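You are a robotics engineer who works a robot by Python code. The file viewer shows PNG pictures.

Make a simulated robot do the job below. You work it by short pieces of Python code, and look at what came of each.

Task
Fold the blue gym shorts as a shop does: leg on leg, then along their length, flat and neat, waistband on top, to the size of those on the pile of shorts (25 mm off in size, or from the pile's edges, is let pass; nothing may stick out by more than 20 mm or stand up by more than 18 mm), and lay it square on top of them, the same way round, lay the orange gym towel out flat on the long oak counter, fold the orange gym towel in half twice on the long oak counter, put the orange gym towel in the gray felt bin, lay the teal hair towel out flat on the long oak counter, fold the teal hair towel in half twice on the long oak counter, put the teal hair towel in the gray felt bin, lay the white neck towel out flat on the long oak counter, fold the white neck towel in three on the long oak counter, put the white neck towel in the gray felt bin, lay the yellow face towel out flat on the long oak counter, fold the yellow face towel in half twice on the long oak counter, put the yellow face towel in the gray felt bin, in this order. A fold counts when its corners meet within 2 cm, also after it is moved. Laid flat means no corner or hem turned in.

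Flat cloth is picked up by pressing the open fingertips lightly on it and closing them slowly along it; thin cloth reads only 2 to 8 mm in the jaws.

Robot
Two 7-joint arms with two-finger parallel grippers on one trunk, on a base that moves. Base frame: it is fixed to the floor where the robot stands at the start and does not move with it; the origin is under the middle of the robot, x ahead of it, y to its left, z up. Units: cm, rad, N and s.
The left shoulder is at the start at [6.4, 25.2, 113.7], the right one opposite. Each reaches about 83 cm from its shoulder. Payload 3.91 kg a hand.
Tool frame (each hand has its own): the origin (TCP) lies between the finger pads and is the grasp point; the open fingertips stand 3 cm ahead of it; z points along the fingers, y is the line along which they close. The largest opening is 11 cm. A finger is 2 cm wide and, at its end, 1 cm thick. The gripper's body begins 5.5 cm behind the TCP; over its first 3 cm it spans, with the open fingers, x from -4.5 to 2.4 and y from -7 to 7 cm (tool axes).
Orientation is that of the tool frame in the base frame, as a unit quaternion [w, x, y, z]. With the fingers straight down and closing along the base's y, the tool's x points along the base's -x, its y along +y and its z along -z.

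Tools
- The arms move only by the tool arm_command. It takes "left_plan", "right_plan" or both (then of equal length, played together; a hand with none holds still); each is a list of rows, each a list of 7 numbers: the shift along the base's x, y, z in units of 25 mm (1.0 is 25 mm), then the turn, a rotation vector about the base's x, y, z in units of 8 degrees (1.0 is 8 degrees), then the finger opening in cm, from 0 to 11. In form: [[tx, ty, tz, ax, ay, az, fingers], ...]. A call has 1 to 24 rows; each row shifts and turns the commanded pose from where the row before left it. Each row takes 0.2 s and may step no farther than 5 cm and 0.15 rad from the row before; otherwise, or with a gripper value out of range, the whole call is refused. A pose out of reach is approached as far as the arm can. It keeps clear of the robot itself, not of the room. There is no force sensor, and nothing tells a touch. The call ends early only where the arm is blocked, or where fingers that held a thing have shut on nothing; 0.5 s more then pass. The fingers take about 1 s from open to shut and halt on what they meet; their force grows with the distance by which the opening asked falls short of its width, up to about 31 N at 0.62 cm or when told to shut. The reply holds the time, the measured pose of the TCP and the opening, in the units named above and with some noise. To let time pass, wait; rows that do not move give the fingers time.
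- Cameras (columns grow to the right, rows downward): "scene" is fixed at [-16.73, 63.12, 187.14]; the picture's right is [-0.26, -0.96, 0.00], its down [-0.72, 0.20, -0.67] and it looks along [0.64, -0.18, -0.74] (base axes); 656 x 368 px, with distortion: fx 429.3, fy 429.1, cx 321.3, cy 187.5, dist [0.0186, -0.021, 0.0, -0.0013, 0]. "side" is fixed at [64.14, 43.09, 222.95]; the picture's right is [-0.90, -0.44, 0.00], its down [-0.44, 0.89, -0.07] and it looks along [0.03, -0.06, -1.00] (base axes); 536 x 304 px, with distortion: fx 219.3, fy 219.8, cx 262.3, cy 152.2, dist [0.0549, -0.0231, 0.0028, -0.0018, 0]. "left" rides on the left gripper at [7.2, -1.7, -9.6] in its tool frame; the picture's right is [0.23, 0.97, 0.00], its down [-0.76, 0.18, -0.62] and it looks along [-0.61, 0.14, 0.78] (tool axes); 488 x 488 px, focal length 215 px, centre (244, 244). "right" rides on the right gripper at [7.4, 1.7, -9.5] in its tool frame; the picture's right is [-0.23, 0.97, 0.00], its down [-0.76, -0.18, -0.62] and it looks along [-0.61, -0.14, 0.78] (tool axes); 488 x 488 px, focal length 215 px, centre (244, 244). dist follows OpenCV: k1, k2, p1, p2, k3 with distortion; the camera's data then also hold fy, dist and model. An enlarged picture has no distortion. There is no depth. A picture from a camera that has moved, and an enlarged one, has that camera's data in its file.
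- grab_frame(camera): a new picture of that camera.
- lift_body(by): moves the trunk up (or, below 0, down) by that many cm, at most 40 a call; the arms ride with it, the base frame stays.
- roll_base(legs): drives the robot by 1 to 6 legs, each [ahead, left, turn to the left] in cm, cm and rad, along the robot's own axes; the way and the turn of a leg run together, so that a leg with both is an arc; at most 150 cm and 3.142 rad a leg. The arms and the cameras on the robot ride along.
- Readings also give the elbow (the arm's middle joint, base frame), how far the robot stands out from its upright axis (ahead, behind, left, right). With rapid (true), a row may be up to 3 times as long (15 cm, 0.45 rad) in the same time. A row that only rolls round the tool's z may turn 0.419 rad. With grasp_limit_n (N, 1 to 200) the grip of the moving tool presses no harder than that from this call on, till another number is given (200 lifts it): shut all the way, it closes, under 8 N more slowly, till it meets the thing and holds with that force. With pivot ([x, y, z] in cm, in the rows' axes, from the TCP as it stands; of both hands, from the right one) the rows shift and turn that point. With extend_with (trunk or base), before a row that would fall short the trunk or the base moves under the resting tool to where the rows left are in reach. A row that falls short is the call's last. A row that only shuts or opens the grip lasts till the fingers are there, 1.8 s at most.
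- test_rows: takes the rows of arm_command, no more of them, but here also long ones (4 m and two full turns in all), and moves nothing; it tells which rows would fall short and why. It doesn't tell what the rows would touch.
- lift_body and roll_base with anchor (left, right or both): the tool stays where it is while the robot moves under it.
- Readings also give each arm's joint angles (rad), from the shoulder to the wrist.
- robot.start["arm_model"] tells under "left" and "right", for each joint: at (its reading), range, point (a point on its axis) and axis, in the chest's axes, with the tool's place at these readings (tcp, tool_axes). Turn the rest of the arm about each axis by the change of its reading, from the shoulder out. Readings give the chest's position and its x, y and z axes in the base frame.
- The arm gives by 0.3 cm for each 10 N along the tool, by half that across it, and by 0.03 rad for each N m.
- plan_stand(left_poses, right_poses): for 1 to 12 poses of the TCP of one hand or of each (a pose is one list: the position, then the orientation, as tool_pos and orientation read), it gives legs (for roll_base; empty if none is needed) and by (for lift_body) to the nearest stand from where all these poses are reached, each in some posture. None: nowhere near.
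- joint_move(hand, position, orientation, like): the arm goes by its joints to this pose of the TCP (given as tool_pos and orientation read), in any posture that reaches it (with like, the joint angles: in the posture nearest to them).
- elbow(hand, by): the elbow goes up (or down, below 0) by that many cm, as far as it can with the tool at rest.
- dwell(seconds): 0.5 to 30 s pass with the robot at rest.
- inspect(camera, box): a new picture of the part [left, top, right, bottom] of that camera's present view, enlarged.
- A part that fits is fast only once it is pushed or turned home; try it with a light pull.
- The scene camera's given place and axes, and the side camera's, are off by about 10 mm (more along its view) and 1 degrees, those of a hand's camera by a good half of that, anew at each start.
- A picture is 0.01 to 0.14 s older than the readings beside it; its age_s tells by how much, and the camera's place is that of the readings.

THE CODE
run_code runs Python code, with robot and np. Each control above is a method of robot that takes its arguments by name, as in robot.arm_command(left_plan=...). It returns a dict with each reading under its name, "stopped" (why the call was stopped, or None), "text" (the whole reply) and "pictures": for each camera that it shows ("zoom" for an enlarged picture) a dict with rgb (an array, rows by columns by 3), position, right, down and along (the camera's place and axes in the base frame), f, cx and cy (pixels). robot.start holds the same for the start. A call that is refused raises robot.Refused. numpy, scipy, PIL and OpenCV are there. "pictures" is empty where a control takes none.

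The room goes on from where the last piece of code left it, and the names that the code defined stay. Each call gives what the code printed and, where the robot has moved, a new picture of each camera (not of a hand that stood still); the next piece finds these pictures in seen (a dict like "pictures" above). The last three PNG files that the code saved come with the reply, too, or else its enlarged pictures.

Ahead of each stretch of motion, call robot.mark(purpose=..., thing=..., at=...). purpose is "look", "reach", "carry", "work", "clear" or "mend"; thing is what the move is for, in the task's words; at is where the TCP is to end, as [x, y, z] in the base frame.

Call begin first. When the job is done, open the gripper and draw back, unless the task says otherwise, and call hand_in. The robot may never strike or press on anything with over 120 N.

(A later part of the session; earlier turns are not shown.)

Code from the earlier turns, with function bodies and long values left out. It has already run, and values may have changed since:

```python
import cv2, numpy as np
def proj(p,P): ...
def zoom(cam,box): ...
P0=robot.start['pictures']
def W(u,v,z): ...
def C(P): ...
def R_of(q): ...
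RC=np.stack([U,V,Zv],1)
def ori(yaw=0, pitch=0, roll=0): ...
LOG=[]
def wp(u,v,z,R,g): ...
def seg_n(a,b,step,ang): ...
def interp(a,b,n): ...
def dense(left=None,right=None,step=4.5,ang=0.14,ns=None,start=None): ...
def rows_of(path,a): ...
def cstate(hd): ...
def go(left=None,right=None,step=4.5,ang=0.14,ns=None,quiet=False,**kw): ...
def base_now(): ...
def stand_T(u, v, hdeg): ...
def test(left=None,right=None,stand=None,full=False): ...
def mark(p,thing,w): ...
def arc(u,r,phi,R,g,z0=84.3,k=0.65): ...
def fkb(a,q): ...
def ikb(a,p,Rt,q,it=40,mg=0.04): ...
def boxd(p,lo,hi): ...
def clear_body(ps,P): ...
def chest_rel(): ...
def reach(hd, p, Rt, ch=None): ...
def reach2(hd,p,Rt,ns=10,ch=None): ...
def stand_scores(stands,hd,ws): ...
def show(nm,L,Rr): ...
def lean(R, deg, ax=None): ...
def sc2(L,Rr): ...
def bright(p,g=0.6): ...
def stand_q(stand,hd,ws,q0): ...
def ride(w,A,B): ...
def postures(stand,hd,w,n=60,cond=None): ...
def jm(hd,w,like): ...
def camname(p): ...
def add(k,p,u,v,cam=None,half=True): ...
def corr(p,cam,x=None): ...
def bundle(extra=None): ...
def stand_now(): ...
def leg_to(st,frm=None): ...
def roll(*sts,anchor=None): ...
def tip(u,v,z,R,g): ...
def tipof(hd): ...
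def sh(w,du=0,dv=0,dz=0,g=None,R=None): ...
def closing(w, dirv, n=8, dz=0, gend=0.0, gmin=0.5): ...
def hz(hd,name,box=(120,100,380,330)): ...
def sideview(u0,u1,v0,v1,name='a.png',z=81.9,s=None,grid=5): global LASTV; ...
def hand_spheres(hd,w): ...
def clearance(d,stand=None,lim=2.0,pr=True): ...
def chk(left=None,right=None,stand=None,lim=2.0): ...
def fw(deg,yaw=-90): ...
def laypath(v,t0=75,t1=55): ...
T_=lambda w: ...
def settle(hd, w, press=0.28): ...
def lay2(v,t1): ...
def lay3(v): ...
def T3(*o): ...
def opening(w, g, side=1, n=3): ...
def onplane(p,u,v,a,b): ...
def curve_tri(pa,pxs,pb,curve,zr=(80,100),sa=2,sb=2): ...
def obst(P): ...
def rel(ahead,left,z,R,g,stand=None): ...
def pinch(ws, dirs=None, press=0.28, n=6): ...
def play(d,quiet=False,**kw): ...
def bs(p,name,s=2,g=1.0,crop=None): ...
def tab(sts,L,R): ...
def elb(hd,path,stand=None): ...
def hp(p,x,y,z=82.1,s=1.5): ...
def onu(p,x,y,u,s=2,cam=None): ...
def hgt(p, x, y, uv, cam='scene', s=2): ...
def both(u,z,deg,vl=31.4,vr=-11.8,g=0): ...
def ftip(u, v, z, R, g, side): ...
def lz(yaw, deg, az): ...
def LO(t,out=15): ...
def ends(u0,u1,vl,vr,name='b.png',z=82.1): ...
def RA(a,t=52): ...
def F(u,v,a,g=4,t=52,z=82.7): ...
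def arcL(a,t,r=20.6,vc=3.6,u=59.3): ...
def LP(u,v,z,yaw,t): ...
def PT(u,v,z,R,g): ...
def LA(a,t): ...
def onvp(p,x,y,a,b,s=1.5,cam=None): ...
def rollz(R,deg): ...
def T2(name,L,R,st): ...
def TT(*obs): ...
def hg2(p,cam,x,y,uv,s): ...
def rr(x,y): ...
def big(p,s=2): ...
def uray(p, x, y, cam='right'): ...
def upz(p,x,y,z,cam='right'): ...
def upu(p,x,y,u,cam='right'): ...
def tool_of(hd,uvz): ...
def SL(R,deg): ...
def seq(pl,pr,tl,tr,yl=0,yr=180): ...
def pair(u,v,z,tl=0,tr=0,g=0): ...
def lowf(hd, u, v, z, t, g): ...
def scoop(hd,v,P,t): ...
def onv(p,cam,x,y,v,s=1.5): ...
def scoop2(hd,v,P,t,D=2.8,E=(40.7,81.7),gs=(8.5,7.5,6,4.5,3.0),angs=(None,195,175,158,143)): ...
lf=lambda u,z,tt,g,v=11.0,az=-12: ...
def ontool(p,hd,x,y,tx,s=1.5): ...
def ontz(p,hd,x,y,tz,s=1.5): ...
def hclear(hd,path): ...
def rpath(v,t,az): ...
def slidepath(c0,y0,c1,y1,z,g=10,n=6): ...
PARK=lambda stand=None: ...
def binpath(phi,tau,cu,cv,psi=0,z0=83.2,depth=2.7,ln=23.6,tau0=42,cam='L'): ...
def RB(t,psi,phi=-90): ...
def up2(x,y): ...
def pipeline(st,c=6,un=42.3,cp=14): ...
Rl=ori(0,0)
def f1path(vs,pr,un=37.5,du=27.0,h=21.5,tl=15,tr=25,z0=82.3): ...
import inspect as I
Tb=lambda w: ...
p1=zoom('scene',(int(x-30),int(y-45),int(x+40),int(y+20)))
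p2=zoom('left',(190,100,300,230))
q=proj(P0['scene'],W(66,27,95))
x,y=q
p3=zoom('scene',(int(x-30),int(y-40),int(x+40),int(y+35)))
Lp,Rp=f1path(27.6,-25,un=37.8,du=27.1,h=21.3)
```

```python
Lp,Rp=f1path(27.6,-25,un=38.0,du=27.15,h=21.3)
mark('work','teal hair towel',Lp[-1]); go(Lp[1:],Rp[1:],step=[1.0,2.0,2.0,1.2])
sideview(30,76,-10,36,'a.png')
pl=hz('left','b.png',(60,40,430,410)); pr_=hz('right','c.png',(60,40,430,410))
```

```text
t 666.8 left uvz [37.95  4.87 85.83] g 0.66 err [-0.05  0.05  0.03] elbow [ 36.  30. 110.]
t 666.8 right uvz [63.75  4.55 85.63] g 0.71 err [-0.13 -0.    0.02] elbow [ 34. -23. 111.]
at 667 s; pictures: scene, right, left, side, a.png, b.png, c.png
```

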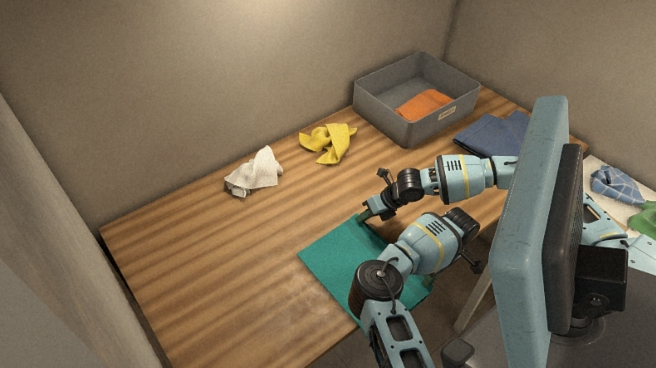

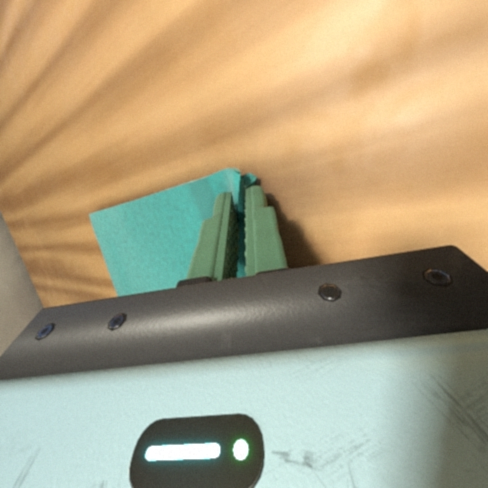

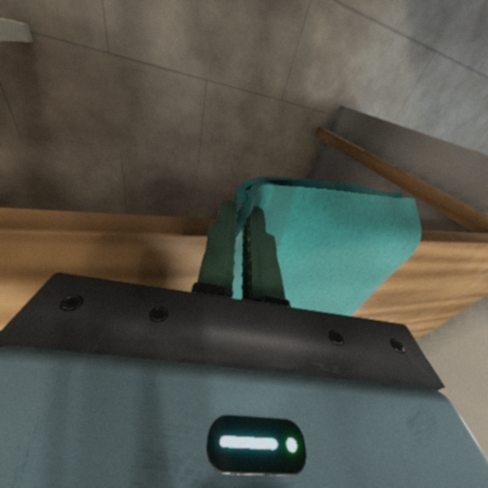

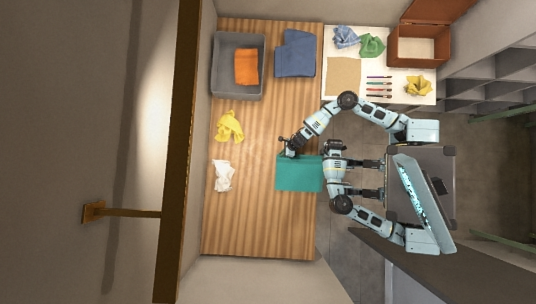

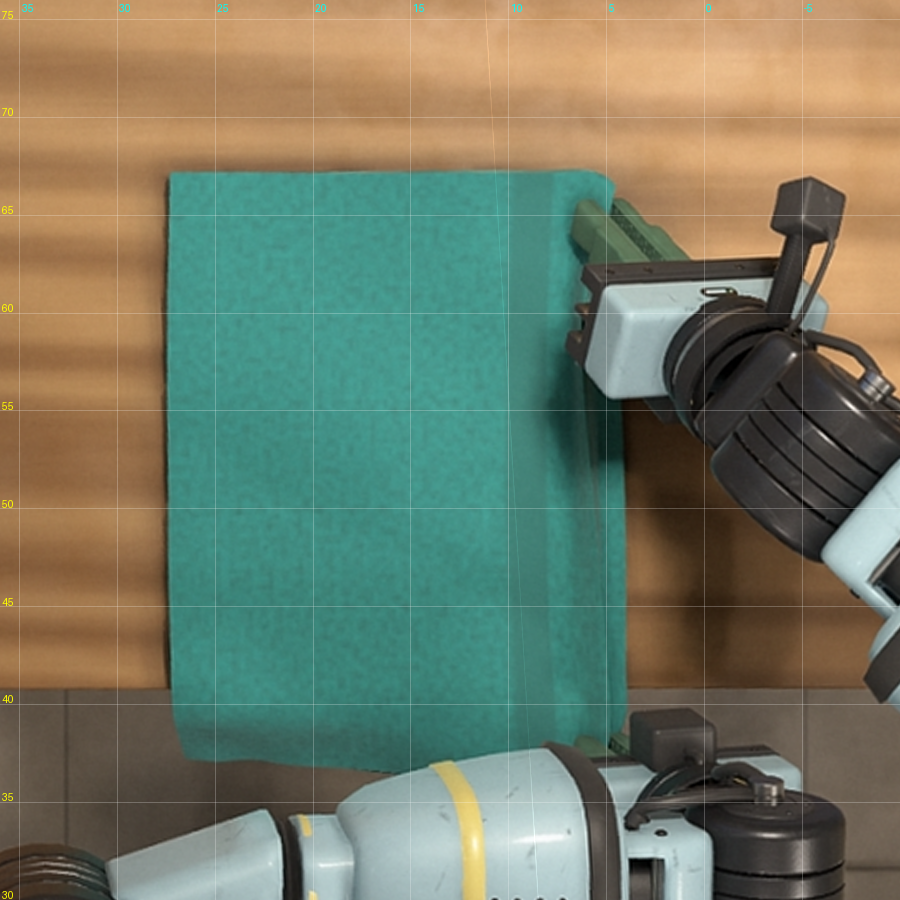

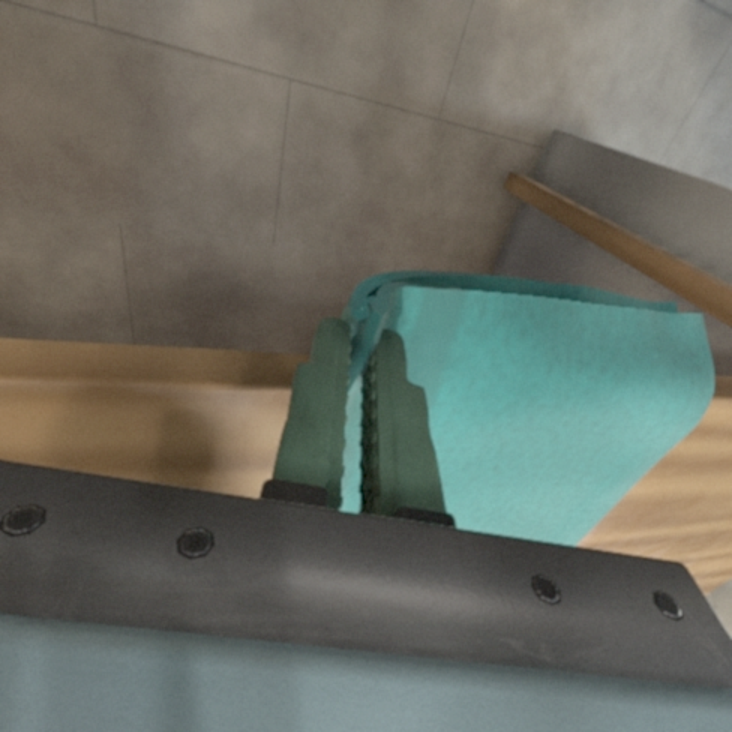

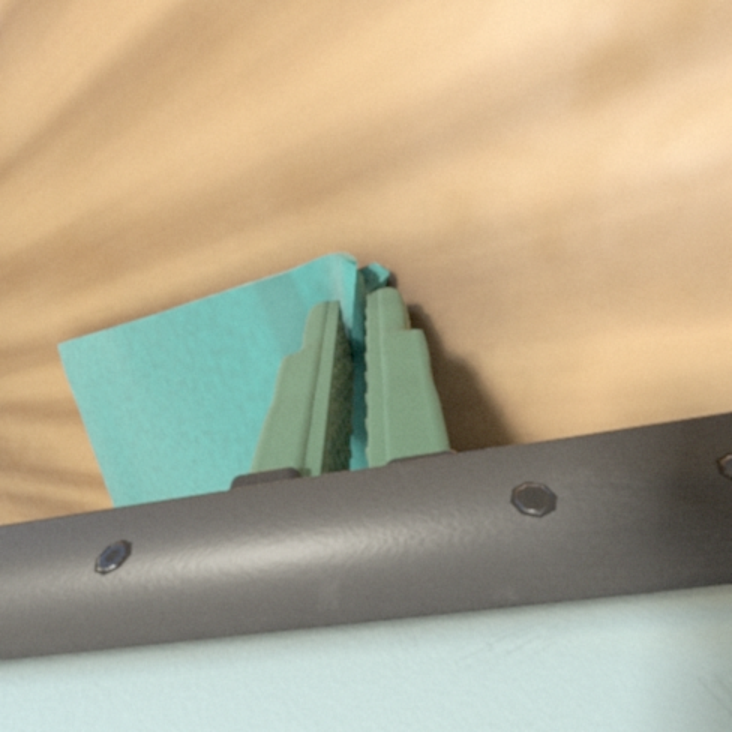

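```python
q=proj(P0['scene'],W(63,27,82)); x,y=q
p1=zoom('scene',(int(x-30),int(y-25),int(x+40),int(y+25))); bs(p1,'b.png',1.5,1.2)
p2=zoom('left',(340,160,440,260)); bs(p2,'c.png',1.6,1.2)
p3=zoom('right',(70,150,290,260)); bs(p3,'a.png',2,1.0)
```

```text
at 667 s; pictures: b.png, c.png, a.png
```

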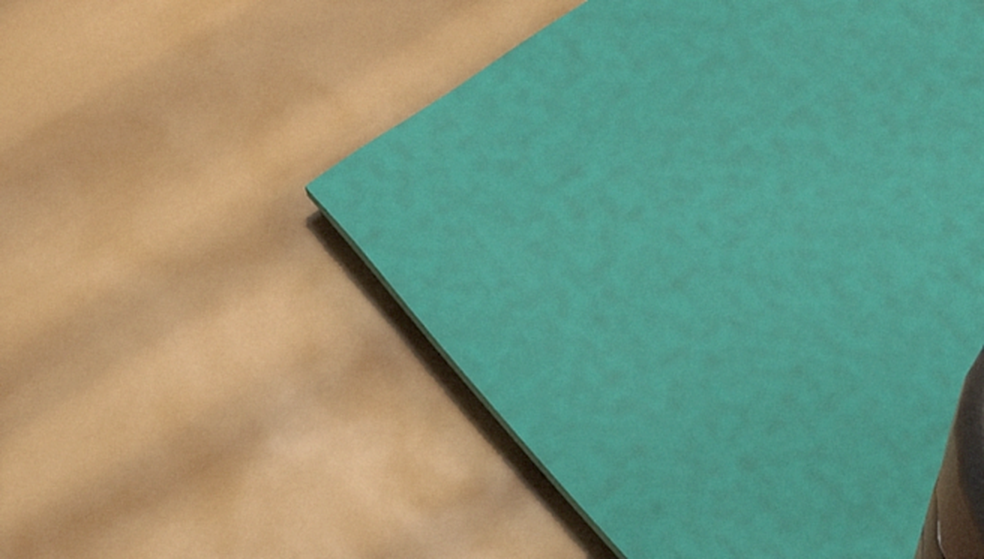

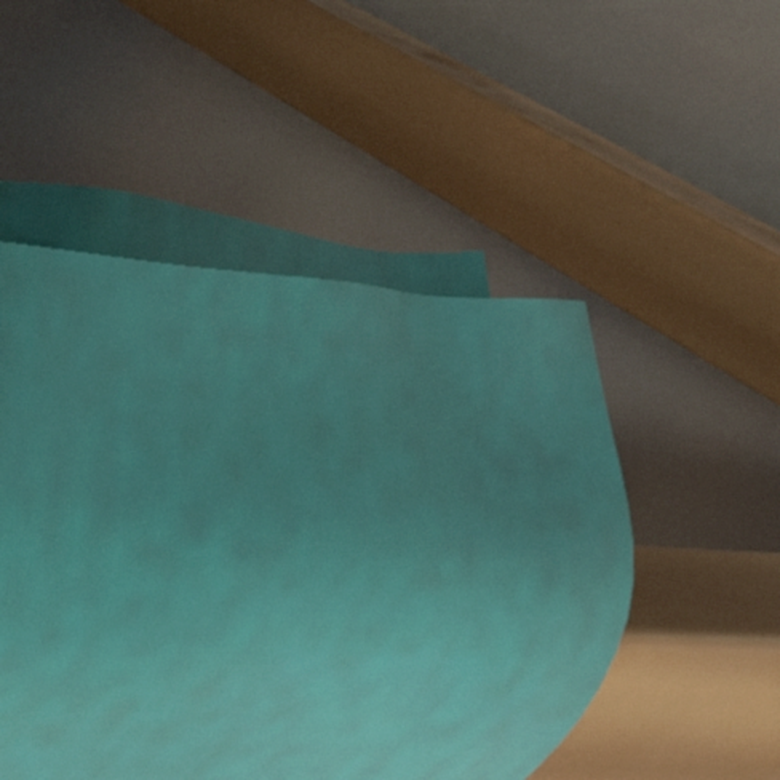

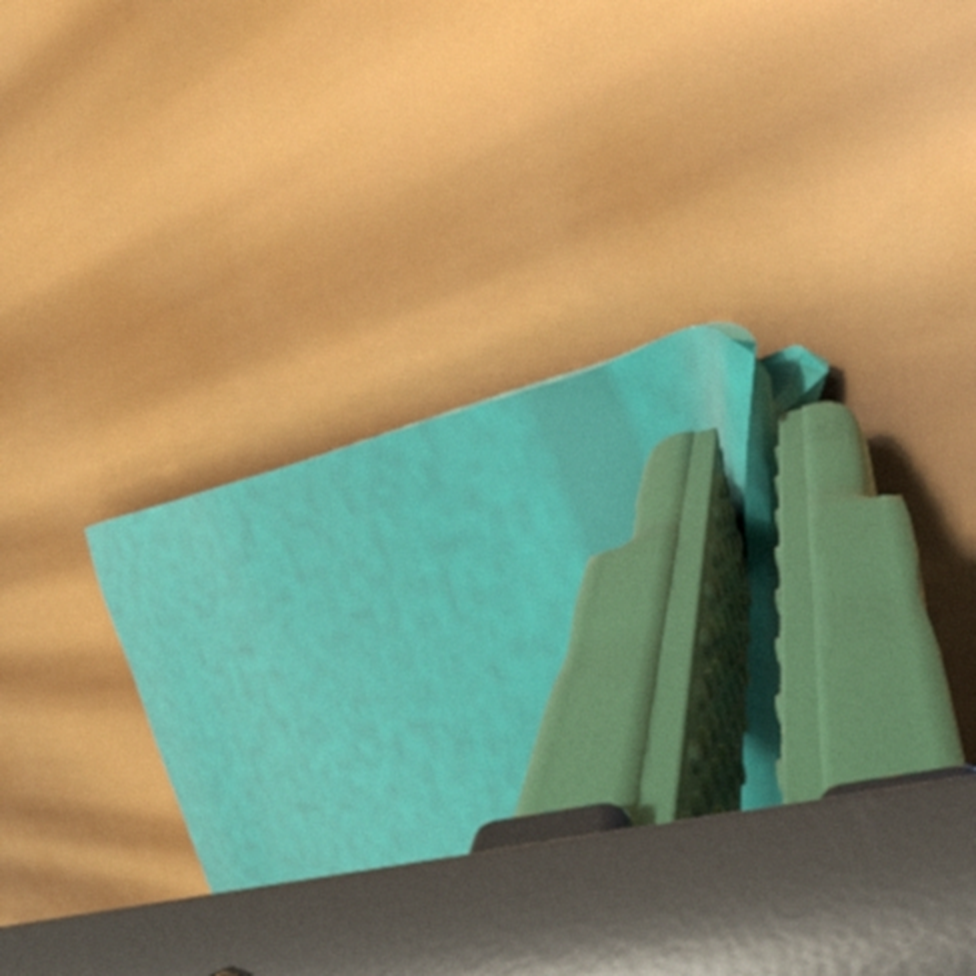

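```python
for u in (37,37.6,38.2):
    print(u,'A',onu(p2,584,300,u,1.6,'left'),'B',onu(p2,485,252,u,1.6,'left'))
q=proj(P0['scene'],W(38,26,80)); x,y=q
p4=zoom('scene',(int(x-30),int(y-25),int(x+40),int(y+25))); bs(p4,'b.png',1.5,1.4)
t=sideview(33,45,18,32,'a.png',z=80,s=60,grid=1)
t=sideview(58,70,20,32,'c.png',z=82.4,s=60,grid=1)
```

```text
37 A [37.  26.8 79. ] B [37.  26.3 77.7]
37.6 A [37.6 29.2 77.5] B [37.6 28.6 76.1]
38.2 A [38.2 31.7 76. ] B [38.2 31.  74.5]
at 667 s; pictures: b.png, a.png, c.png
```

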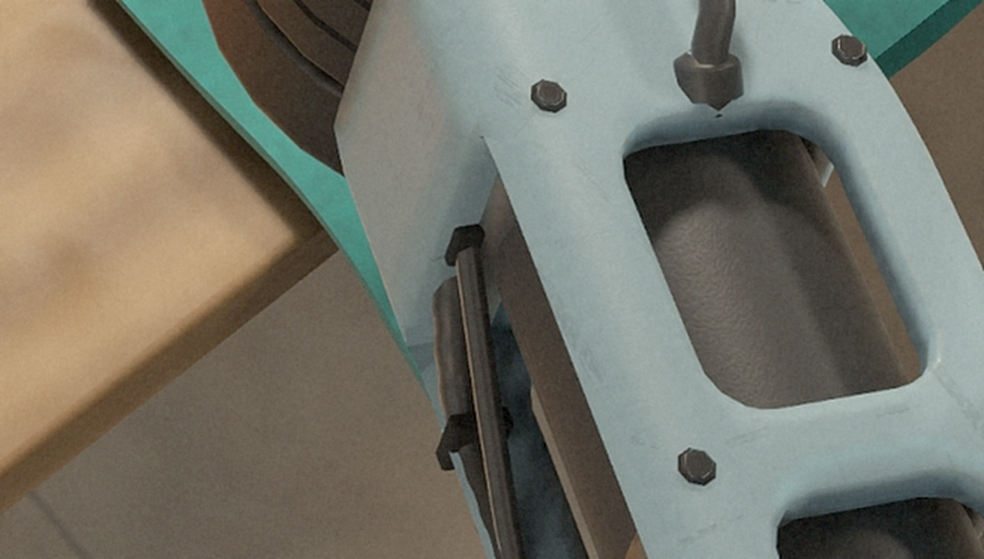

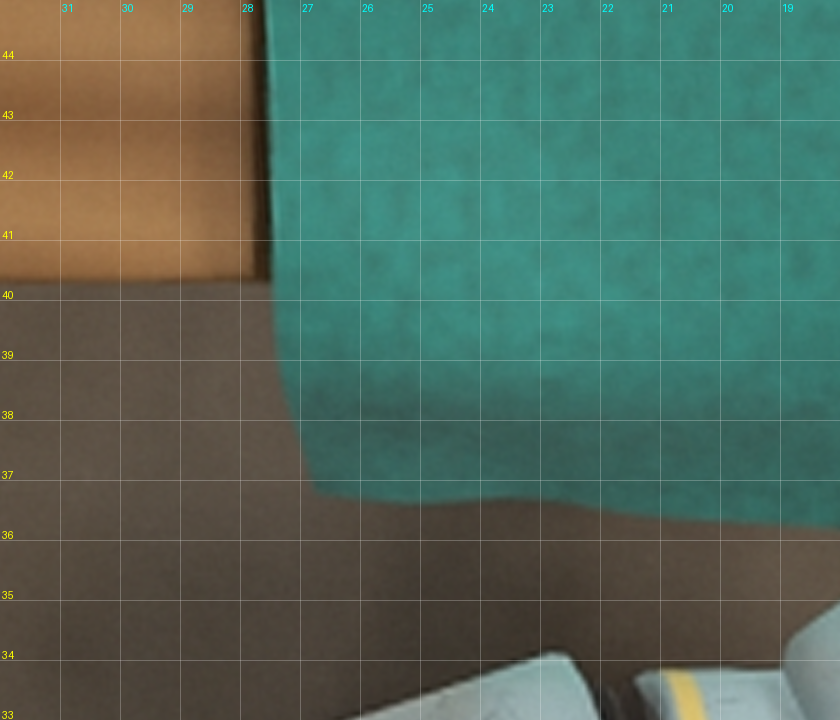

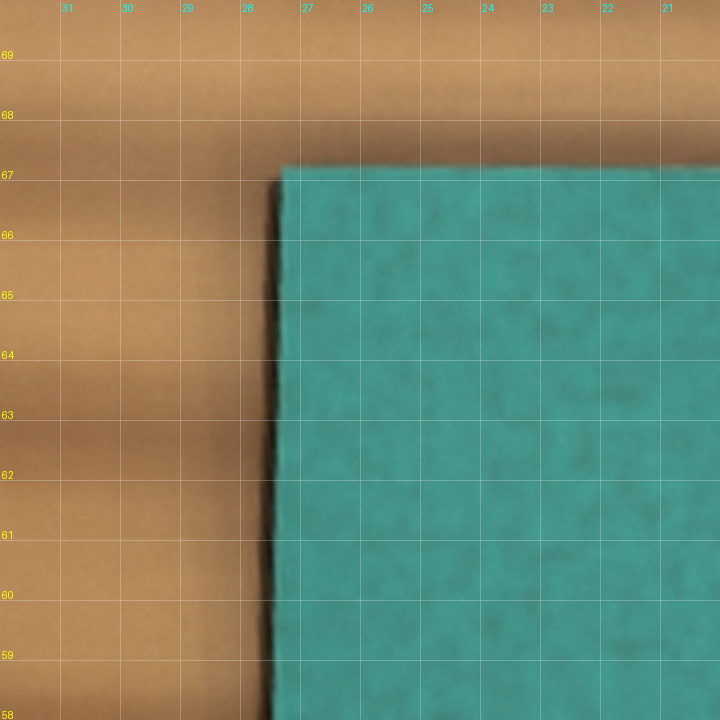

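```python
Rq=ori(180,-25)
L=[ftip(38,5.95,83.0,SL(Rl,12),1.6,1),ftip(38,5.8,83.0,SL(Rl,9),3,1),ftip(38,3.0,83.3,SL(Rl,4),3,1),ftip(37.8,1.6,85,Rl,3.2,1),ftip(37,3,90,Rl,3.8,1)]
R_=[ftip(65.1,6.05,83.35,SL(Rq,18),1.6,-1),ftip(65.1,5.9,83.45,SL(Rq,11),3,-1),ftip(65.1,3.1,83.55,SL(Rq,5),3,-1),ftip(64.9,1.7,85.2,Rq,3.2,-1),ftip(64,0,90,Rq,3.8,-1)]
if chk(L,R_):
    mark('clear','teal hair towel',L[-1]); go(L,R_,ns=[2,2,3,2,2])
    sideview(30,76,-10,36,'a.png')
    pl=hz('left','b.png',(100,60,430,390)); pr_=hz('right','c.png',(60,60,390,390))
```

```text
t 670.5 left uvz [36.88  1.13 93.03] g 3.76 err [-0.12  0.03  0.03] elbow [ 37.  32. 113.]
t 670.5 right uvz [62.61 -1.86 92.84] g 3.82 err [-0.12  0.04  0.12] elbow [ 34. -23. 118.]
at 671 s; pictures: scene, right, left, side, a.png, b.png, c.png
```

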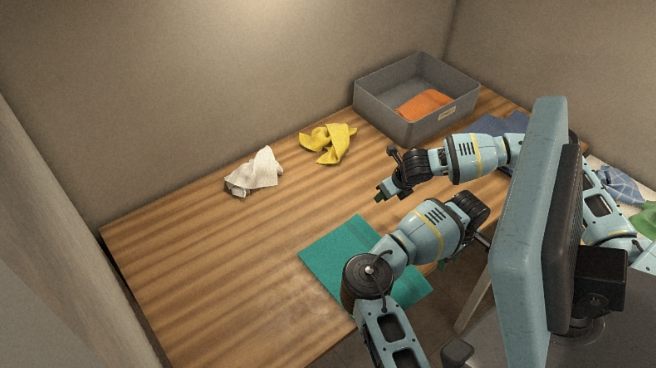

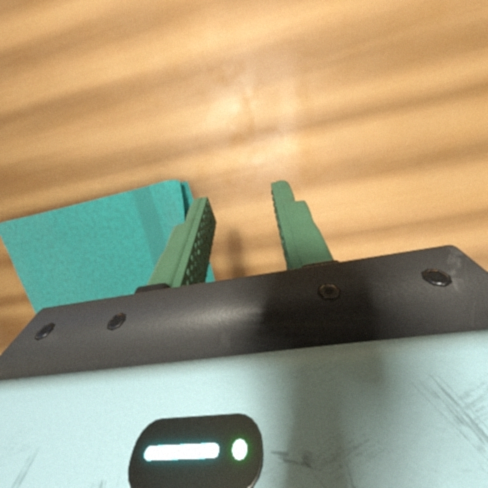

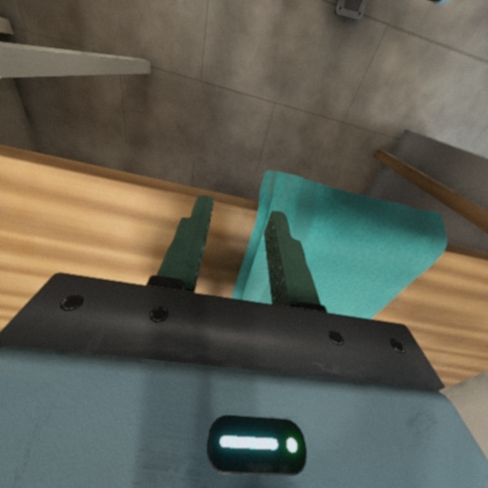

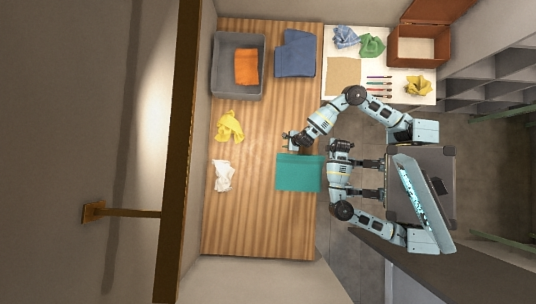

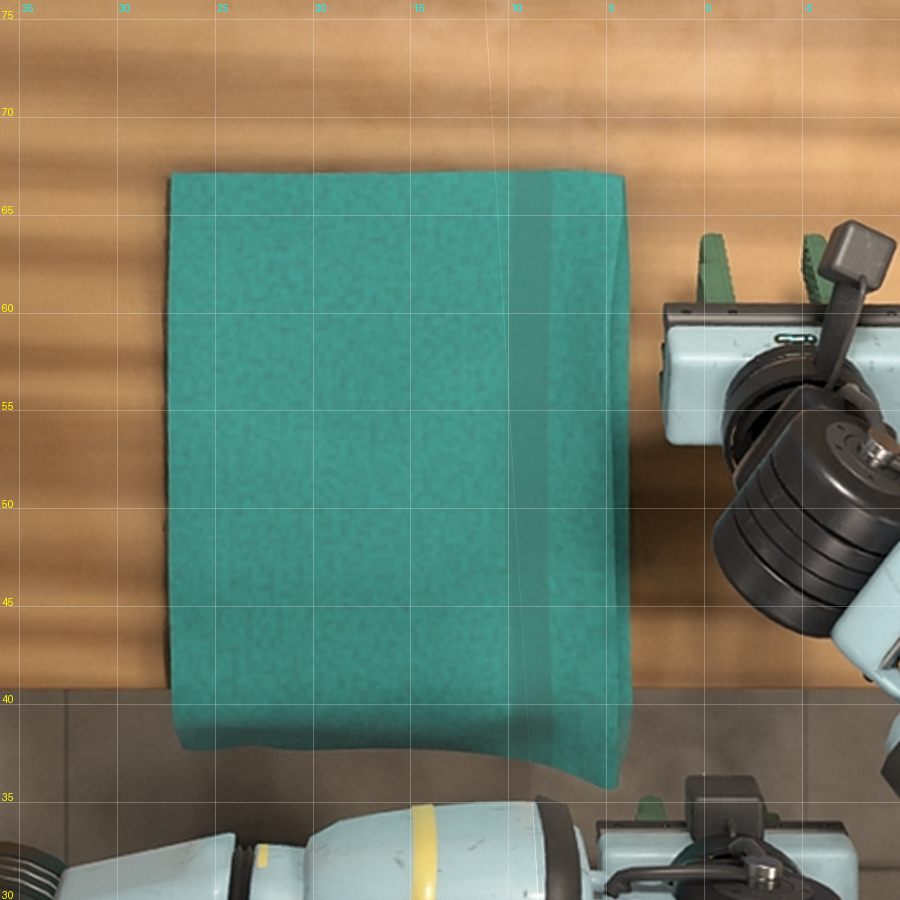

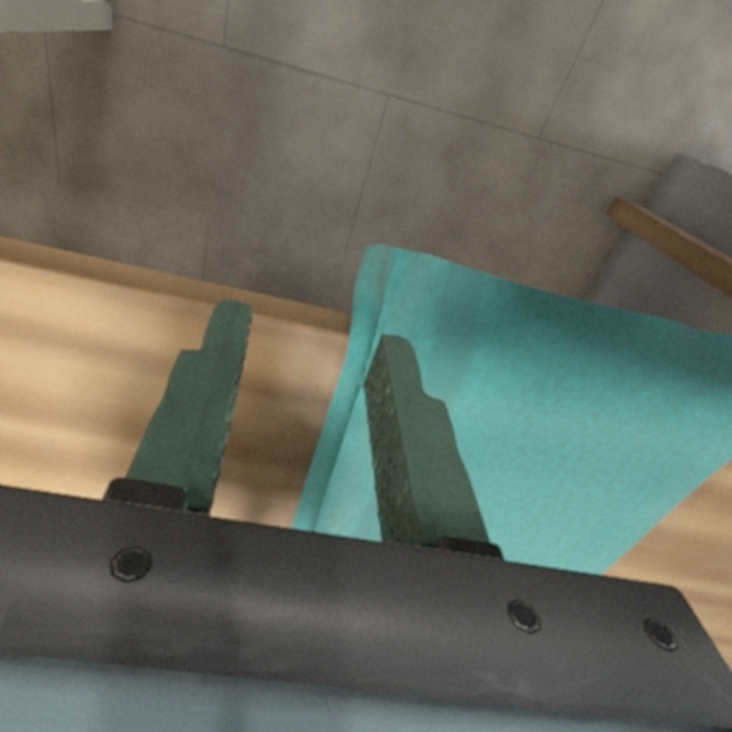

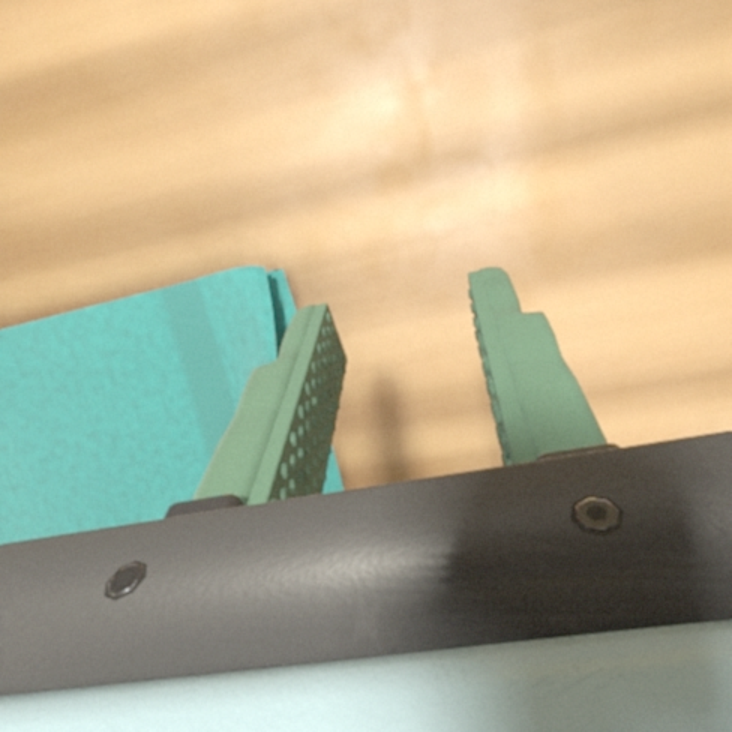

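```python
vl,vr=24.6,7.0
def app(vl,vr,g=4.0):
    L=[PT(37,15,91,lz(-50,12,-10),g),PT(36,vl,88,LA(-12,30),g),PT(33.3,vl+.4,80,LA(-12,80),g),PT(34.6,vl+.4,75.5,LA(-12,125),g)]
    R_=[PT(50,2,91,lz(140,25,5),g),PT(35,vr-.6,88.5,RA(12,30),g),PT(31.5,vr-1,80,RA(12,80),g),PT(33.6,vr-.6,75.8,RA(12,120),g)]
    return L,R_
def f2path(vl,vr,ue,ztop=83.5):
    P=[(37.8,82,100),(39.3,85,62),(44.5,90.3,32),(53,91.5,5),(59,87.3,0),(ue,ztop,0)]
    return [PT(u,vl,z,LA(-12*min(1,t/60),t),0) for u,z,t in P],[PT(u,vr,z,RA(12*min(1,t/60),t),0) for u,z,t in P]
L,R_=app(vl,vr); L2,R2_=f2path(vl,vr,64.3)
gl=PT(38.1,vl,79.6,LA(-12,129),4); gr=PT(38.1,vr,79.8,RA(12,125),4)
for st in (None,(-4,17.7,0),(-5,16,0)):
    print(st,test(L+[gl]+L2,R_+[gr]+R2_,stand=st)); clearance(dense(L+[gl]+L2,R_+[gr]+R2_,step=2.5),st,2.0)
```

```text
None left hand would fall short: row 3, 4 (row 3: joint 4 at its end (1 is at the shoulder); short by 10.1 cm and 0.82 rad; another posture of the arm reaches the last pose; w | right hand would fall short: row 2, 3, 4, 5, 6, 7 (row 2: joint 4 at its end (1 is at the shoulder); short by 2.7 cm and 0.122 rad; another posture of the arm reaches the
CLOSE {('right', 'table'): (2.0, 'elbow', 35)}
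(-4, 17.7, 0) left hand would fall short: row 11 (row 11: the arm is stretched; short by 0.7 cm and 0.0 rad; the last pose is in reach with the trunk moved by -5.0 cm; with extend_with | right hand would fall short: row 3, 4, 5, 6 (row 3: joint 4 at its end (1 is at the shoulder); short by 11.7 cm and 0.873 rad; the last pose is in reach with the trunk mo
(-5, 16, 0) left hand would fall short: row 11 (row 11: the arm is stretched; short by 1.4 cm and 0.0 rad; the last pose is in reach with the trunk moved by -5.0 cm; with extend_with | right hand would fall short: row 3, 4, 11 (row 3: joint 4 at its end (1 is at the shoulder); short by 10.1 cm and 0.75 rad; the last pose is in reach with the trunk moved
CLOSE {('right', 'table'): (1.4, 'elbow', 34)}
at 671 s; pictures: scene, side
```

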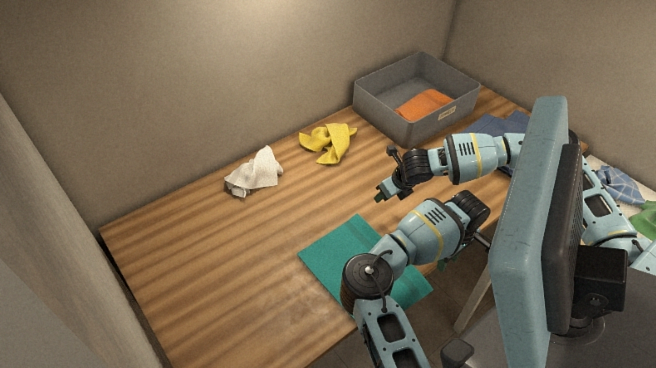

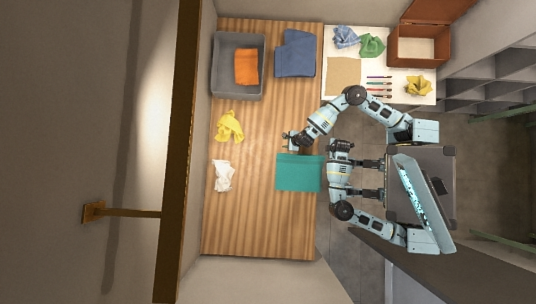

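```python
print(len(LOG)); print(LOG[-1][:1500])
import re
last=None
for i,t in enumerate(LOG):
    m=re.search(r'chest position[^\n]*',t); m2=re.search(r'robot x, y, heading[^\n]*',t); m3=re.search(r'time[^\n]*',t)
    if m and m2:
        k=(m2.group(0))
        nums=[float(x) for x in re.findall(r'-?\d+\.?\d*',m.group(0))]
        kk=(k,round(nums[2]/1.5))
        if kk!=last and i>len(LOG)-130: print(i,m3.group(0)[:20] if m3 else '',m.group(0)[:60],k[:60])
        last=kk
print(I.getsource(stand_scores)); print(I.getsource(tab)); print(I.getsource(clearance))
```

```text
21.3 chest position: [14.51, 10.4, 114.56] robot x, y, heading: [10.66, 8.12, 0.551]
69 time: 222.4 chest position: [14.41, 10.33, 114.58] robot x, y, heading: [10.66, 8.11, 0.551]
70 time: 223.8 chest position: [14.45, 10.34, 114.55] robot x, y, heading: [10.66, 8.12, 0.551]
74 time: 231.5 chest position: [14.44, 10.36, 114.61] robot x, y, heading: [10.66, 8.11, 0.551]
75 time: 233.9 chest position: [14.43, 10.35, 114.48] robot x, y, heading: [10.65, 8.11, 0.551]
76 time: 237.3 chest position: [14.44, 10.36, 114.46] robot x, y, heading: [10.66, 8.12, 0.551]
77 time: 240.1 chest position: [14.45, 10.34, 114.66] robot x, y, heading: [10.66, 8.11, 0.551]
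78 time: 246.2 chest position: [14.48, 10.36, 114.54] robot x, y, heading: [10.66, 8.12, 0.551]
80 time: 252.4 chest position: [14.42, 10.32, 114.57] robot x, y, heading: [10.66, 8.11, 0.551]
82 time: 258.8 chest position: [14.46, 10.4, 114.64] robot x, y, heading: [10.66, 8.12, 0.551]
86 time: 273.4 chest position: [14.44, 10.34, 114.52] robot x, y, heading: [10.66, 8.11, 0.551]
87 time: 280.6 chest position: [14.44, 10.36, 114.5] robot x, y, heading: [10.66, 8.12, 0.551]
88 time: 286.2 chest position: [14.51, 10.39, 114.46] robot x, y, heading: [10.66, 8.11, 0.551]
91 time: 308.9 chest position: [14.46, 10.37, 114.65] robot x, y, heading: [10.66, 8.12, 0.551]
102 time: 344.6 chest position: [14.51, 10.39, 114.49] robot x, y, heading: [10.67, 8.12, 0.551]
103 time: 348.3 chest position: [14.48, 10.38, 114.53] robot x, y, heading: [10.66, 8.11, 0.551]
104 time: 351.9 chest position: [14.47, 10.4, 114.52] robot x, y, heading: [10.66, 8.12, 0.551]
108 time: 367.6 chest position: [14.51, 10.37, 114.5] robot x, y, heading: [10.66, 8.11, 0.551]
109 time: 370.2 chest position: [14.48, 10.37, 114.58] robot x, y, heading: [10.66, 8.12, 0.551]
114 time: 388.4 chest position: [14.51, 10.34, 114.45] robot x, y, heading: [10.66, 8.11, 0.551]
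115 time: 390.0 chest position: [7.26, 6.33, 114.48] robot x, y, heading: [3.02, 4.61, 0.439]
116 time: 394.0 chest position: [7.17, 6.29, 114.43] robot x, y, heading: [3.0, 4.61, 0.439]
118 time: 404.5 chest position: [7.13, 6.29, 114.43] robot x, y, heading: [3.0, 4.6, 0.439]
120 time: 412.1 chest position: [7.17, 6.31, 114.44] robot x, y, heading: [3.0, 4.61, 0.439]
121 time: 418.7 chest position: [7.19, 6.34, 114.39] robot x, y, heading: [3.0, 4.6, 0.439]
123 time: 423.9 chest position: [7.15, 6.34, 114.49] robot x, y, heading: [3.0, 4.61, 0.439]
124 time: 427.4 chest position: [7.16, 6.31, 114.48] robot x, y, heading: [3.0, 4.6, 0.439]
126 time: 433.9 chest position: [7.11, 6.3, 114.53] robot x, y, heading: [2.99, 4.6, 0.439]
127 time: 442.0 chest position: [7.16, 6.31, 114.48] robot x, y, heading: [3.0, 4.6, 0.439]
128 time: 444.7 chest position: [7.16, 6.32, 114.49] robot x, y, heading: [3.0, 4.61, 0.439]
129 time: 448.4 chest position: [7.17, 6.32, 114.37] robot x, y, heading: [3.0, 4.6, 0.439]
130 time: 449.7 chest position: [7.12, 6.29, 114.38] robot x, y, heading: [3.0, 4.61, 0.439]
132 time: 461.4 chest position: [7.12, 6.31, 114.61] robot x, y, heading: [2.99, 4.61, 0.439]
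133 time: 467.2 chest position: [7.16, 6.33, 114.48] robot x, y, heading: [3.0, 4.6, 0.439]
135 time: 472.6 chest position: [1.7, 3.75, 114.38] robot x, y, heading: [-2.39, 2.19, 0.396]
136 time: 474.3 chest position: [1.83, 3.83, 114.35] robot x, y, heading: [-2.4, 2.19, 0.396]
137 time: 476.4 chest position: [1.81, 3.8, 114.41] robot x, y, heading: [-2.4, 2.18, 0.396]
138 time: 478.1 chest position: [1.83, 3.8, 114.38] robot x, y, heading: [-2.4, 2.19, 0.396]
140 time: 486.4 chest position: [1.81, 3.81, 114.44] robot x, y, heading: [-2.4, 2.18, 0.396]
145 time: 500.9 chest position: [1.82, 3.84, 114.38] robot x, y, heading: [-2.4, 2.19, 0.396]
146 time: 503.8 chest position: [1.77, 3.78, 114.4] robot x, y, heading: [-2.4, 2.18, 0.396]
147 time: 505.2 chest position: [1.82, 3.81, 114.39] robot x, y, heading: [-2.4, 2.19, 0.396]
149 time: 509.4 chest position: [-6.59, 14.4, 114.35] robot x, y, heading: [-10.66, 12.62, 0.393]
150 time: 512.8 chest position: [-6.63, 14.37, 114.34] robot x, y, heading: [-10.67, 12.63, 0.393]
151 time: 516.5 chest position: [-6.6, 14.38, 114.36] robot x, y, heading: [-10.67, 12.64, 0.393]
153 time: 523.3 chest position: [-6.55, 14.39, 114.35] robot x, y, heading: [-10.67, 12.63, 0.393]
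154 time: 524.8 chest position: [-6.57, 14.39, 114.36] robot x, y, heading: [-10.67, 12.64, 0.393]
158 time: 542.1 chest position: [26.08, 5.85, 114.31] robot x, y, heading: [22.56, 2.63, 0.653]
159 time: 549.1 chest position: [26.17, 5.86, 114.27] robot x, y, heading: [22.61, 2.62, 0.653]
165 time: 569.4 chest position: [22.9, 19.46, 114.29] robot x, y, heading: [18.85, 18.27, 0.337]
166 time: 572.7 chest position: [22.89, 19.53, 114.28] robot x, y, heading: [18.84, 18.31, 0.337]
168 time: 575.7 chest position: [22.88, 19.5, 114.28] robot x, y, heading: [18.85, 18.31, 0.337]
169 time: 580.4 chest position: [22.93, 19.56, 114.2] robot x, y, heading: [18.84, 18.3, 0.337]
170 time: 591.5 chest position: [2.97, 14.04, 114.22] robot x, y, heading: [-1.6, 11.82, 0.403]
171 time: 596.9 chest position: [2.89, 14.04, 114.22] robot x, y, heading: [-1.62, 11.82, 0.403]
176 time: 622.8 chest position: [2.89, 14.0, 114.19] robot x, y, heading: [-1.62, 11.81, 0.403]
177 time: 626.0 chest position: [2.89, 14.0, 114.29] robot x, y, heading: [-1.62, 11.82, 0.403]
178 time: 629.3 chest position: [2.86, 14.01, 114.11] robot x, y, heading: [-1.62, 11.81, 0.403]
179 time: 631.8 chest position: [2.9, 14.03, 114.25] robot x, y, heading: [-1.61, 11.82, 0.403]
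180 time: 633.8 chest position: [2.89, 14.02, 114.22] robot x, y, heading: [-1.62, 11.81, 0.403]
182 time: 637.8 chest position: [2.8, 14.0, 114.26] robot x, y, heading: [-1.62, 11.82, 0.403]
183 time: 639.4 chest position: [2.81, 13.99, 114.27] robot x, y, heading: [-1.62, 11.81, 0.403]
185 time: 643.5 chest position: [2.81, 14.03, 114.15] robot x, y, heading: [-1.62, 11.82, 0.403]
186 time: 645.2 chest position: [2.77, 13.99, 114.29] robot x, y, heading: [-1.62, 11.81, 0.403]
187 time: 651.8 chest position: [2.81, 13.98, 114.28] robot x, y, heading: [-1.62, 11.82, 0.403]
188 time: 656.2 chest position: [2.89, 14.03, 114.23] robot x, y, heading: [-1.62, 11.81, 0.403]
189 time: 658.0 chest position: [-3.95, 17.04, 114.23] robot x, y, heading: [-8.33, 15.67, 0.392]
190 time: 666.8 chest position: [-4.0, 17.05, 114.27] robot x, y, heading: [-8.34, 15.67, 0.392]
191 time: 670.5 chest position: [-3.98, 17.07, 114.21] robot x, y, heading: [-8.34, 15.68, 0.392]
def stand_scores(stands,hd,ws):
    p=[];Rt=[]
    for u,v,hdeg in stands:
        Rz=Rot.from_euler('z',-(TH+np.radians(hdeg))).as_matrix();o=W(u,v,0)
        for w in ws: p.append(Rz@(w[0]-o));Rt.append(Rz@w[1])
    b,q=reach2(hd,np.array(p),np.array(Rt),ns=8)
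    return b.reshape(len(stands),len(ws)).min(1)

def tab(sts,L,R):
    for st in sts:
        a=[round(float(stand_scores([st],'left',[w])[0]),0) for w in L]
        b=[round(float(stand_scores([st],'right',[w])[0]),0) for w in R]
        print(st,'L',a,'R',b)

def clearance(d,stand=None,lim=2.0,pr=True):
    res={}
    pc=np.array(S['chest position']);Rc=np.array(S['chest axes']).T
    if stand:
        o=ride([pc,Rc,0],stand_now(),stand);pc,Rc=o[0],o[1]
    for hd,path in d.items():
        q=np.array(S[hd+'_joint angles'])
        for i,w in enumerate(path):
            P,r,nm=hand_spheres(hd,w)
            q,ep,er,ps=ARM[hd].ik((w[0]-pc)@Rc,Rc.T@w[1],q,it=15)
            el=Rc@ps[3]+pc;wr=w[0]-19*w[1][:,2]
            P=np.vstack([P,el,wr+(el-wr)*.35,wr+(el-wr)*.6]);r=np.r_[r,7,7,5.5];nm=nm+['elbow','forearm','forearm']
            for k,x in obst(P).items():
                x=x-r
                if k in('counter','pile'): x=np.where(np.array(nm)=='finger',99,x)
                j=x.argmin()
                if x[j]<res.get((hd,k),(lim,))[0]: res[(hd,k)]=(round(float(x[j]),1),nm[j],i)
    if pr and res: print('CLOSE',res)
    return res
at 671 s; pictures: none, as the robot has not moved
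```

```python
def lp(i):
    t=LOG[i]; out=[]
    f=lambda k:[float(x) for x in re.findall(r'-?\d+\.?\d*',re.search(k+r':[^\n]*',t).group(0).split(':')[1])]
    for hd in('left','right'):
        p=np.array(f(hd+'_tool_pos'));R=R_of(f(hd+'_orientation'))
        z=R[:,2]@RC; 
        out.append('%s tip %s tilt %.0f az %.0f g %.2f el %s q %s'%(hd[0],C(p+3*R[:,2]).round(1),np.degrees(np.arccos(-z[2])),np.degrees(np.arctan2(z[1],z[0])),f(hd+'_gripper_width')[0],C(f(hd+'_elbow')).round(0),np.round(f(hd+'_joint angles'),1)))
    print(i,f('time')[0],'\n  ','\n   '.join(out))
for i in list(range(135,155))+[191]: lp(i)
```

```text
135 472.6 
   l tip [31.3  6.5 92.1] tilt 15 az -3 g 4.00 el [ 37.  35. 118.] q [ 2.2  0.3 -1.7  2.4  1.4 -1.5  0.9]
   r tip [ 35.3 -14.7  93. ] tilt 12 az -2 g 3.98 el [ 29. -45. 110.] q [ 1.9  0.8 -1.3  2.5  1.4 -1.7 -0.2]
136 474.3 
   l tip [39.2 11.4 81.6] tilt 46 az -0 g 6.98 el [ 38.  35. 111.] q [ 2.   0.3 -2.2  2.4  0.4 -1.7  0.8]
   r tip [39.8 -7.9 82.6] tilt 46 az -0 g 7.00 el [ 31. -38. 100.] q [ 1.6  0.6 -1.8  2.4  0.2 -1.8  0.2]
137 476.4 
   l tip [40.6 11.3 83.1] tilt 47 az 0 g 2.20 el [ 38.  35. 112.] q [ 2.1  0.3 -2.2  2.4  0.5 -1.7  0.7]
   r tip [41.1 -8.  83.1] tilt 47 az 0 g 2.21 el [ 31. -38. 101.] q [ 1.6  0.6 -1.8  2.4  0.2 -1.8  0.2]
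138 478.1 
   l tip [39.6 11.3 80.8] tilt 50 az -0 g 8.51 el [ 38.  34. 110.] q [ 2.   0.2 -2.3  2.3  0.3 -1.7  0.8]
   r tip [40.3 -8.  81.6] tilt 50 az 0 g 8.50 el [ 31. -38.  99.] q [ 1.6  0.6 -1.9  2.4  0.1 -1.8  0.3]
139 480.4 
   l tip [40.8 11.3 83.6] tilt 50 az 0 g 2.98 el [ 38.  35. 112.] q [ 2.1  0.3 -2.2  2.4  0.4 -1.7  0.7]
   r tip [41.2 -8.  83.7] tilt 50 az -0 g 3.04 el [ 32. -38. 101.] q [ 1.6  0.6 -1.8  2.4  0.2 -1.8  0.2]
140 486.4 
   l tip [39.4 11.3 82.9] tilt 50 az -0 g 0.74 el [ 38.  34. 111.] q [ 2.   0.3 -2.2  2.4  0.4 -1.7  0.8]
   r tip [39.8 -8.  83.2] tilt 50 az -0 g 0.62 el [ 31. -38. 100.] q [ 1.6  0.6 -1.8  2.4  0.1 -1.8  0.3]
141 488.1 
   l tip [38.  11.7 83.6] tilt 50 az -0 g 1.79 el [ 38.  34. 111.] q [ 2.   0.3 -2.2  2.4  0.4 -1.8  0.8]
   r tip [39.8 -8.  83.2] tilt 50 az -0 g 0.62 el [ 31. -38. 100.] q [ 1.6  0.6 -1.8  2.4  0.1 -1.8  0.3]
142 494.2 
   l tip [34.9 11.2 78. ] tilt 120 az -12 g 5.02 el [12. 41. 84.] q [ 0.7  0.5 -1.6  1.6 -1.9 -1.6  0.6]
   r tip [39.8 -8.  83.2] tilt 50 az -0 g 0.62 el [ 31. -38. 100.] q [ 1.6  0.6 -1.8  2.4  0.1 -1.8  0.3]
143 496.2 
   l tip [38.2 11.  79.5] tilt 131 az -12 g 3.61 el [15. 38. 83.] q [ 0.8  0.4 -1.5  1.4 -2.  -1.6  0.7]
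   r tip [39.8 -8.  83.2] tilt 50 az -0 g 0.62 el [ 31. -38. 100.] q [ 1.6  0.6 -1.8  2.4  0.1 -1.8  0.3]
144 497.8 
   l tip [38.2 10.9 79.5] tilt 131 az -12 g 0.52 el [15. 38. 83.] q [ 0.8  0.4 -1.5  1.4 -2.  -1.6  0.7]
   r tip [39.8 -8.  83.2] tilt 50 az -0 g 0.62 el [ 31. -38. 100.] q [ 1.6  0.6 -1.8  2.4  0.1 -1.8  0.3]
145 500.9 
   l tip [44.5 11.8 90.4] tilt 32 az -6 g 0.50 el [29. 39. 93.] q [ 1.3  0.4 -1.   2.3  0.5 -2.  -0.5]
   r tip [46.1 -8.  90.5] tilt 28 az -0 g 0.62 el [ 33. -39. 107.] q [ 1.8  0.6 -1.5  2.2  0.9 -1.7 -0. ]
146 503.8 
   l tip [61.2 12.7 84.3] tilt 0 az 124 g 0.50 el [ 37.  32. 105.] q [ 1.7  0.2 -1.2  1.   1.2 -1.7 -0.8]
   r tip [63.2 -7.6 84.4] tilt 0 az 126 g 0.65 el [ 38. -25. 108.] q [ 1.8  0.2 -1.4  0.8  1.3 -1.6 -1. ]
147 505.2 
   l tip [63.2 13.3 84.1] tilt 0 az -146 g 4.22 el [ 37.  30. 106.] q [ 1.8  0.2 -1.2  0.9  1.2 -1.6 -0.9]
   r tip [65.4 -7.1 84.2] tilt 0 az 159 g 4.24 el [ 38. -20. 108.] q [ 1.9  0.  -1.4  0.6  1.3 -1.5 -1.1]
148 507.2 
   l tip [58.6 10.  91.9] tilt 0 az 17 g 8.03 el [ 38.  32. 107.] q [ 1.8  0.2 -1.2  1.2  1.2 -1.8 -0.3]
   r tip [ 54.1 -14.9  94. ] tilt 15 az 6 g 4.54 el [ 32. -41. 110.] q [ 1.9  0.7 -1.3  1.8  1.3 -1.6 -0.6]
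149 509.4 
   l tip [54.9 23.  91.9] tilt 0 az 17 g 8.03 el [ 34.  45. 107.] q [ 1.8  0.2 -1.2  1.2  1.2 -1.8 -0.3]
   r tip [50.5 -1.8 94. ] tilt 15 az 6 g 4.54 el [ 29. -28. 110.] q [ 1.9  0.7 -1.3  1.8  1.3 -1.6 -0.6]
150 512.8 
   l tip [ 52.2  35.5 100. ] tilt 25 az -0 g 4.03 el [ 28.  61. 110.] q [ 1.8  0.7 -1.1  1.9  1.1 -1.7 -0.5]
   r tip [58.8 -0.3 83.2] tilt 0 az -144 g 10.01 el [ 33. -17. 105.] q [ 1.8  0.3 -1.3  1.   1.3 -1.6  0.6]
151 516.5 
   l tip [ 52.2  35.4 100. ] tilt 25 az -0 g 4.03 el [ 28.  61. 110.] q [ 1.8  0.7 -1.1  1.9  1.1 -1.7 -0.5]
   r tip [55.6 13.1 83.3] tilt 0 az -38 g 10.00 el [ 34.  -9. 107.] q [ 1.8  0.1 -1.4  1.   1.3 -1.6 -0.7]
152 518.8 
   l tip [ 52.2  35.4 100. ] tilt 25 az -0 g 4.03 el [ 28.  61. 110.] q [ 1.9  0.7 -1.1  1.9  1.1 -1.7 -0.5]
   r tip [48.4 14.  86.6] tilt 0 az -55 g 8.86 el [ 34. -13. 107.] q [ 1.8  0.2 -1.4  1.4  1.3 -1.6 -0.4]
153 523.3 
   l tip [ 52.2  35.4 100. ] tilt 25 az -0 g 4.03 el [ 28.  61. 110.] q [ 1.8  0.7 -1.1  1.9  1.1 -1.7 -0.5]
   r tip [33.1 14.3 74.1] tilt 130 az 12 g 5.05 el [ 14. -10.  83.] q [ 0.9  0.1 -1.9  1.  -1.7 -1.9  0.7]
154 524.8 
   l tip [ 52.2  35.5 100. ] tilt 25 az -0 g 4.03 el [ 28.  61. 110.] q [ 1.8  0.7 -1.1  1.9  1.1 -1.7 -0.5]
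   r tip [37.3 14.3 77.9] tilt 147 az 8 g 4.15 el [15. -4. 84.] q [ 0.9 -0.1 -1.6  0.6 -2.  -2.   0.9]
191 670.5 
   l tip [36.9  1.1 90. ] tilt 0 az -146 g 3.76 el [ 37.  32. 113.] q [ 2.  -0.2 -1.6  1.4  1.6 -1.5  1.7]
   r tip [63.9 -1.9 90.1] tilt 25 az -0 g 3.82 el [ 34. -23. 118.] q [ 2.2  0.6 -2.   1.5  1.4 -1.  -2.1]
at 671 s; pictures: none, as the robot has not moved
```

```python
def tl(P,v,g=4.2,A=LA,sg=-1): return [PT(u,v+dv,z,A(sg*a,t),g) for u,dv,z,a,t in P]
first=PT(38,16,90.5,lz(-50,14,-8),4.2)
cands={'a':[(37,0,87,8,35),(35,0,84,10,55),(33.5,0,80.5,12,85),(34.6,0,76,12,122)],
'b':[(36,0,87,4,35),(34.8,0,83,6,58),(33.8,0,79,12,88),(34.6,0,75.5,12,122)],
'c':[(37,0,87,16,35),(35,0,83,22,58),(33.8,0,79,22,88),(34.6,0,75.5,14,122)],
'd':[(37,0,87,0,35),(35.2,0,83,0,55),(34.5,0,78,0,80),(34.6,0,75,8,110),(35,0,75.5,12,125)],
'e':[(37,0,87,22,35),(35,0,83,32,58),(34.2,0,78.5,32,88),(34.8,0,75.5,16,122)]}
for k,P in cands.items():
    L=[first]+tl(P,24.8)+[gl]
    print(k,test(L,None))
for t in (50,58,66,75):
  for a in (0,12,24):
    R_=[PT(50,2,91,lz(140,25,5),5),PT(36,5.5,88,RA(a,35),5),PT(35,6,83.5,RA(a,t),5),PT(38.6,6,82,RA(a,t),5)]
    print(t,a,test(None,R_)[:140])
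```

```text
a left hand would fall short: row 3, 4, 5 (row 3: joint 4 at its end (1 is at the shoulder); short by 3.1 cm and 0.244 rad; another posture of the arm reaches the last pose
b every row is in reach
c left hand would fall short: row 3, 4, 5 (row 3: joint 4 at its end (1 is at the shoulder); short by 5.3 cm and 0.401 rad; another posture of the arm reaches the last pose
d left hand would fall short: row 4, 5, 6, 7 (row 4: joint 3, 6 at its end (1 is at the shoulder); short by 4.0 cm and 0.262 rad; another posture of the arm reaches the las
e left hand would fall short: row 3, 4, 5 (row 3: joint 4 at its end (1 is at the shoulder); short by 5.6 cm and 0.436 rad; another posture of the arm reaches the last pose
50 0 right hand would fall short: row 1, 2, 3, 4 (row 1: the arm would meet the other arm; short by 4.2 cm and 0.209 rad; another posture of the 
50 12 right hand would fall short: row 1, 2, 3, 4 (row 1: the arm would meet the other arm; short by 4.2 cm and 0.209 rad; another posture of the 
50 24 right hand would fall short: row 1, 2, 3, 4 (row 1: the arm would meet the other arm; short by 4.2 cm and 0.209 rad; another posture of the 
58 0 right hand would fall short: row 1, 2, 3, 4 (row 1: the arm would meet the other arm; short by 4.2 cm and 0.209 rad; another posture of the 
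58 12 right hand would fall short: row 1, 2, 3, 4 (row 1: the arm would meet the other arm; short by 4.2 cm and 0.209 rad; another posture of the 
58 24 right hand would fall short: row 1, 2, 3, 4 (row 1: the arm would meet the other arm; short by 4.2 cm and 0.209 rad; another posture of the 
66 0 right hand would fall short: row 1, 2, 3, 4 (row 1: the arm would meet the other arm; short by 4.2 cm and 0.209 rad; another posture of the 
66 12 right hand would fall short: row 1, 2, 3, 4 (row 1: the arm would meet the other arm; short by 4.2 cm and 0.209 rad; another posture of the 
66 24 right hand would fall short: row 1, 2, 3, 4 (row 1: the arm would meet the other arm; short by 4.2 cm and 0.209 rad; another posture of the 
75 0 right hand would fall short: row 1, 2, 3, 4 (row 1: the arm would meet the other arm; short by 4.2 cm and 0.209 rad; another posture of the 
75 12 right hand would fall short: row 1, 2, 3, 4 (row 1: the arm would meet the other arm; short by 4.2 cm and 0.209 rad; another posture of the 
75 24 right hand would fall short: row 1, 2, 3, 4 (row 1: the arm would meet the other arm; short by 4.2 cm and 0.209 rad; another posture of the
at 671 s; pictures: scene, side
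```

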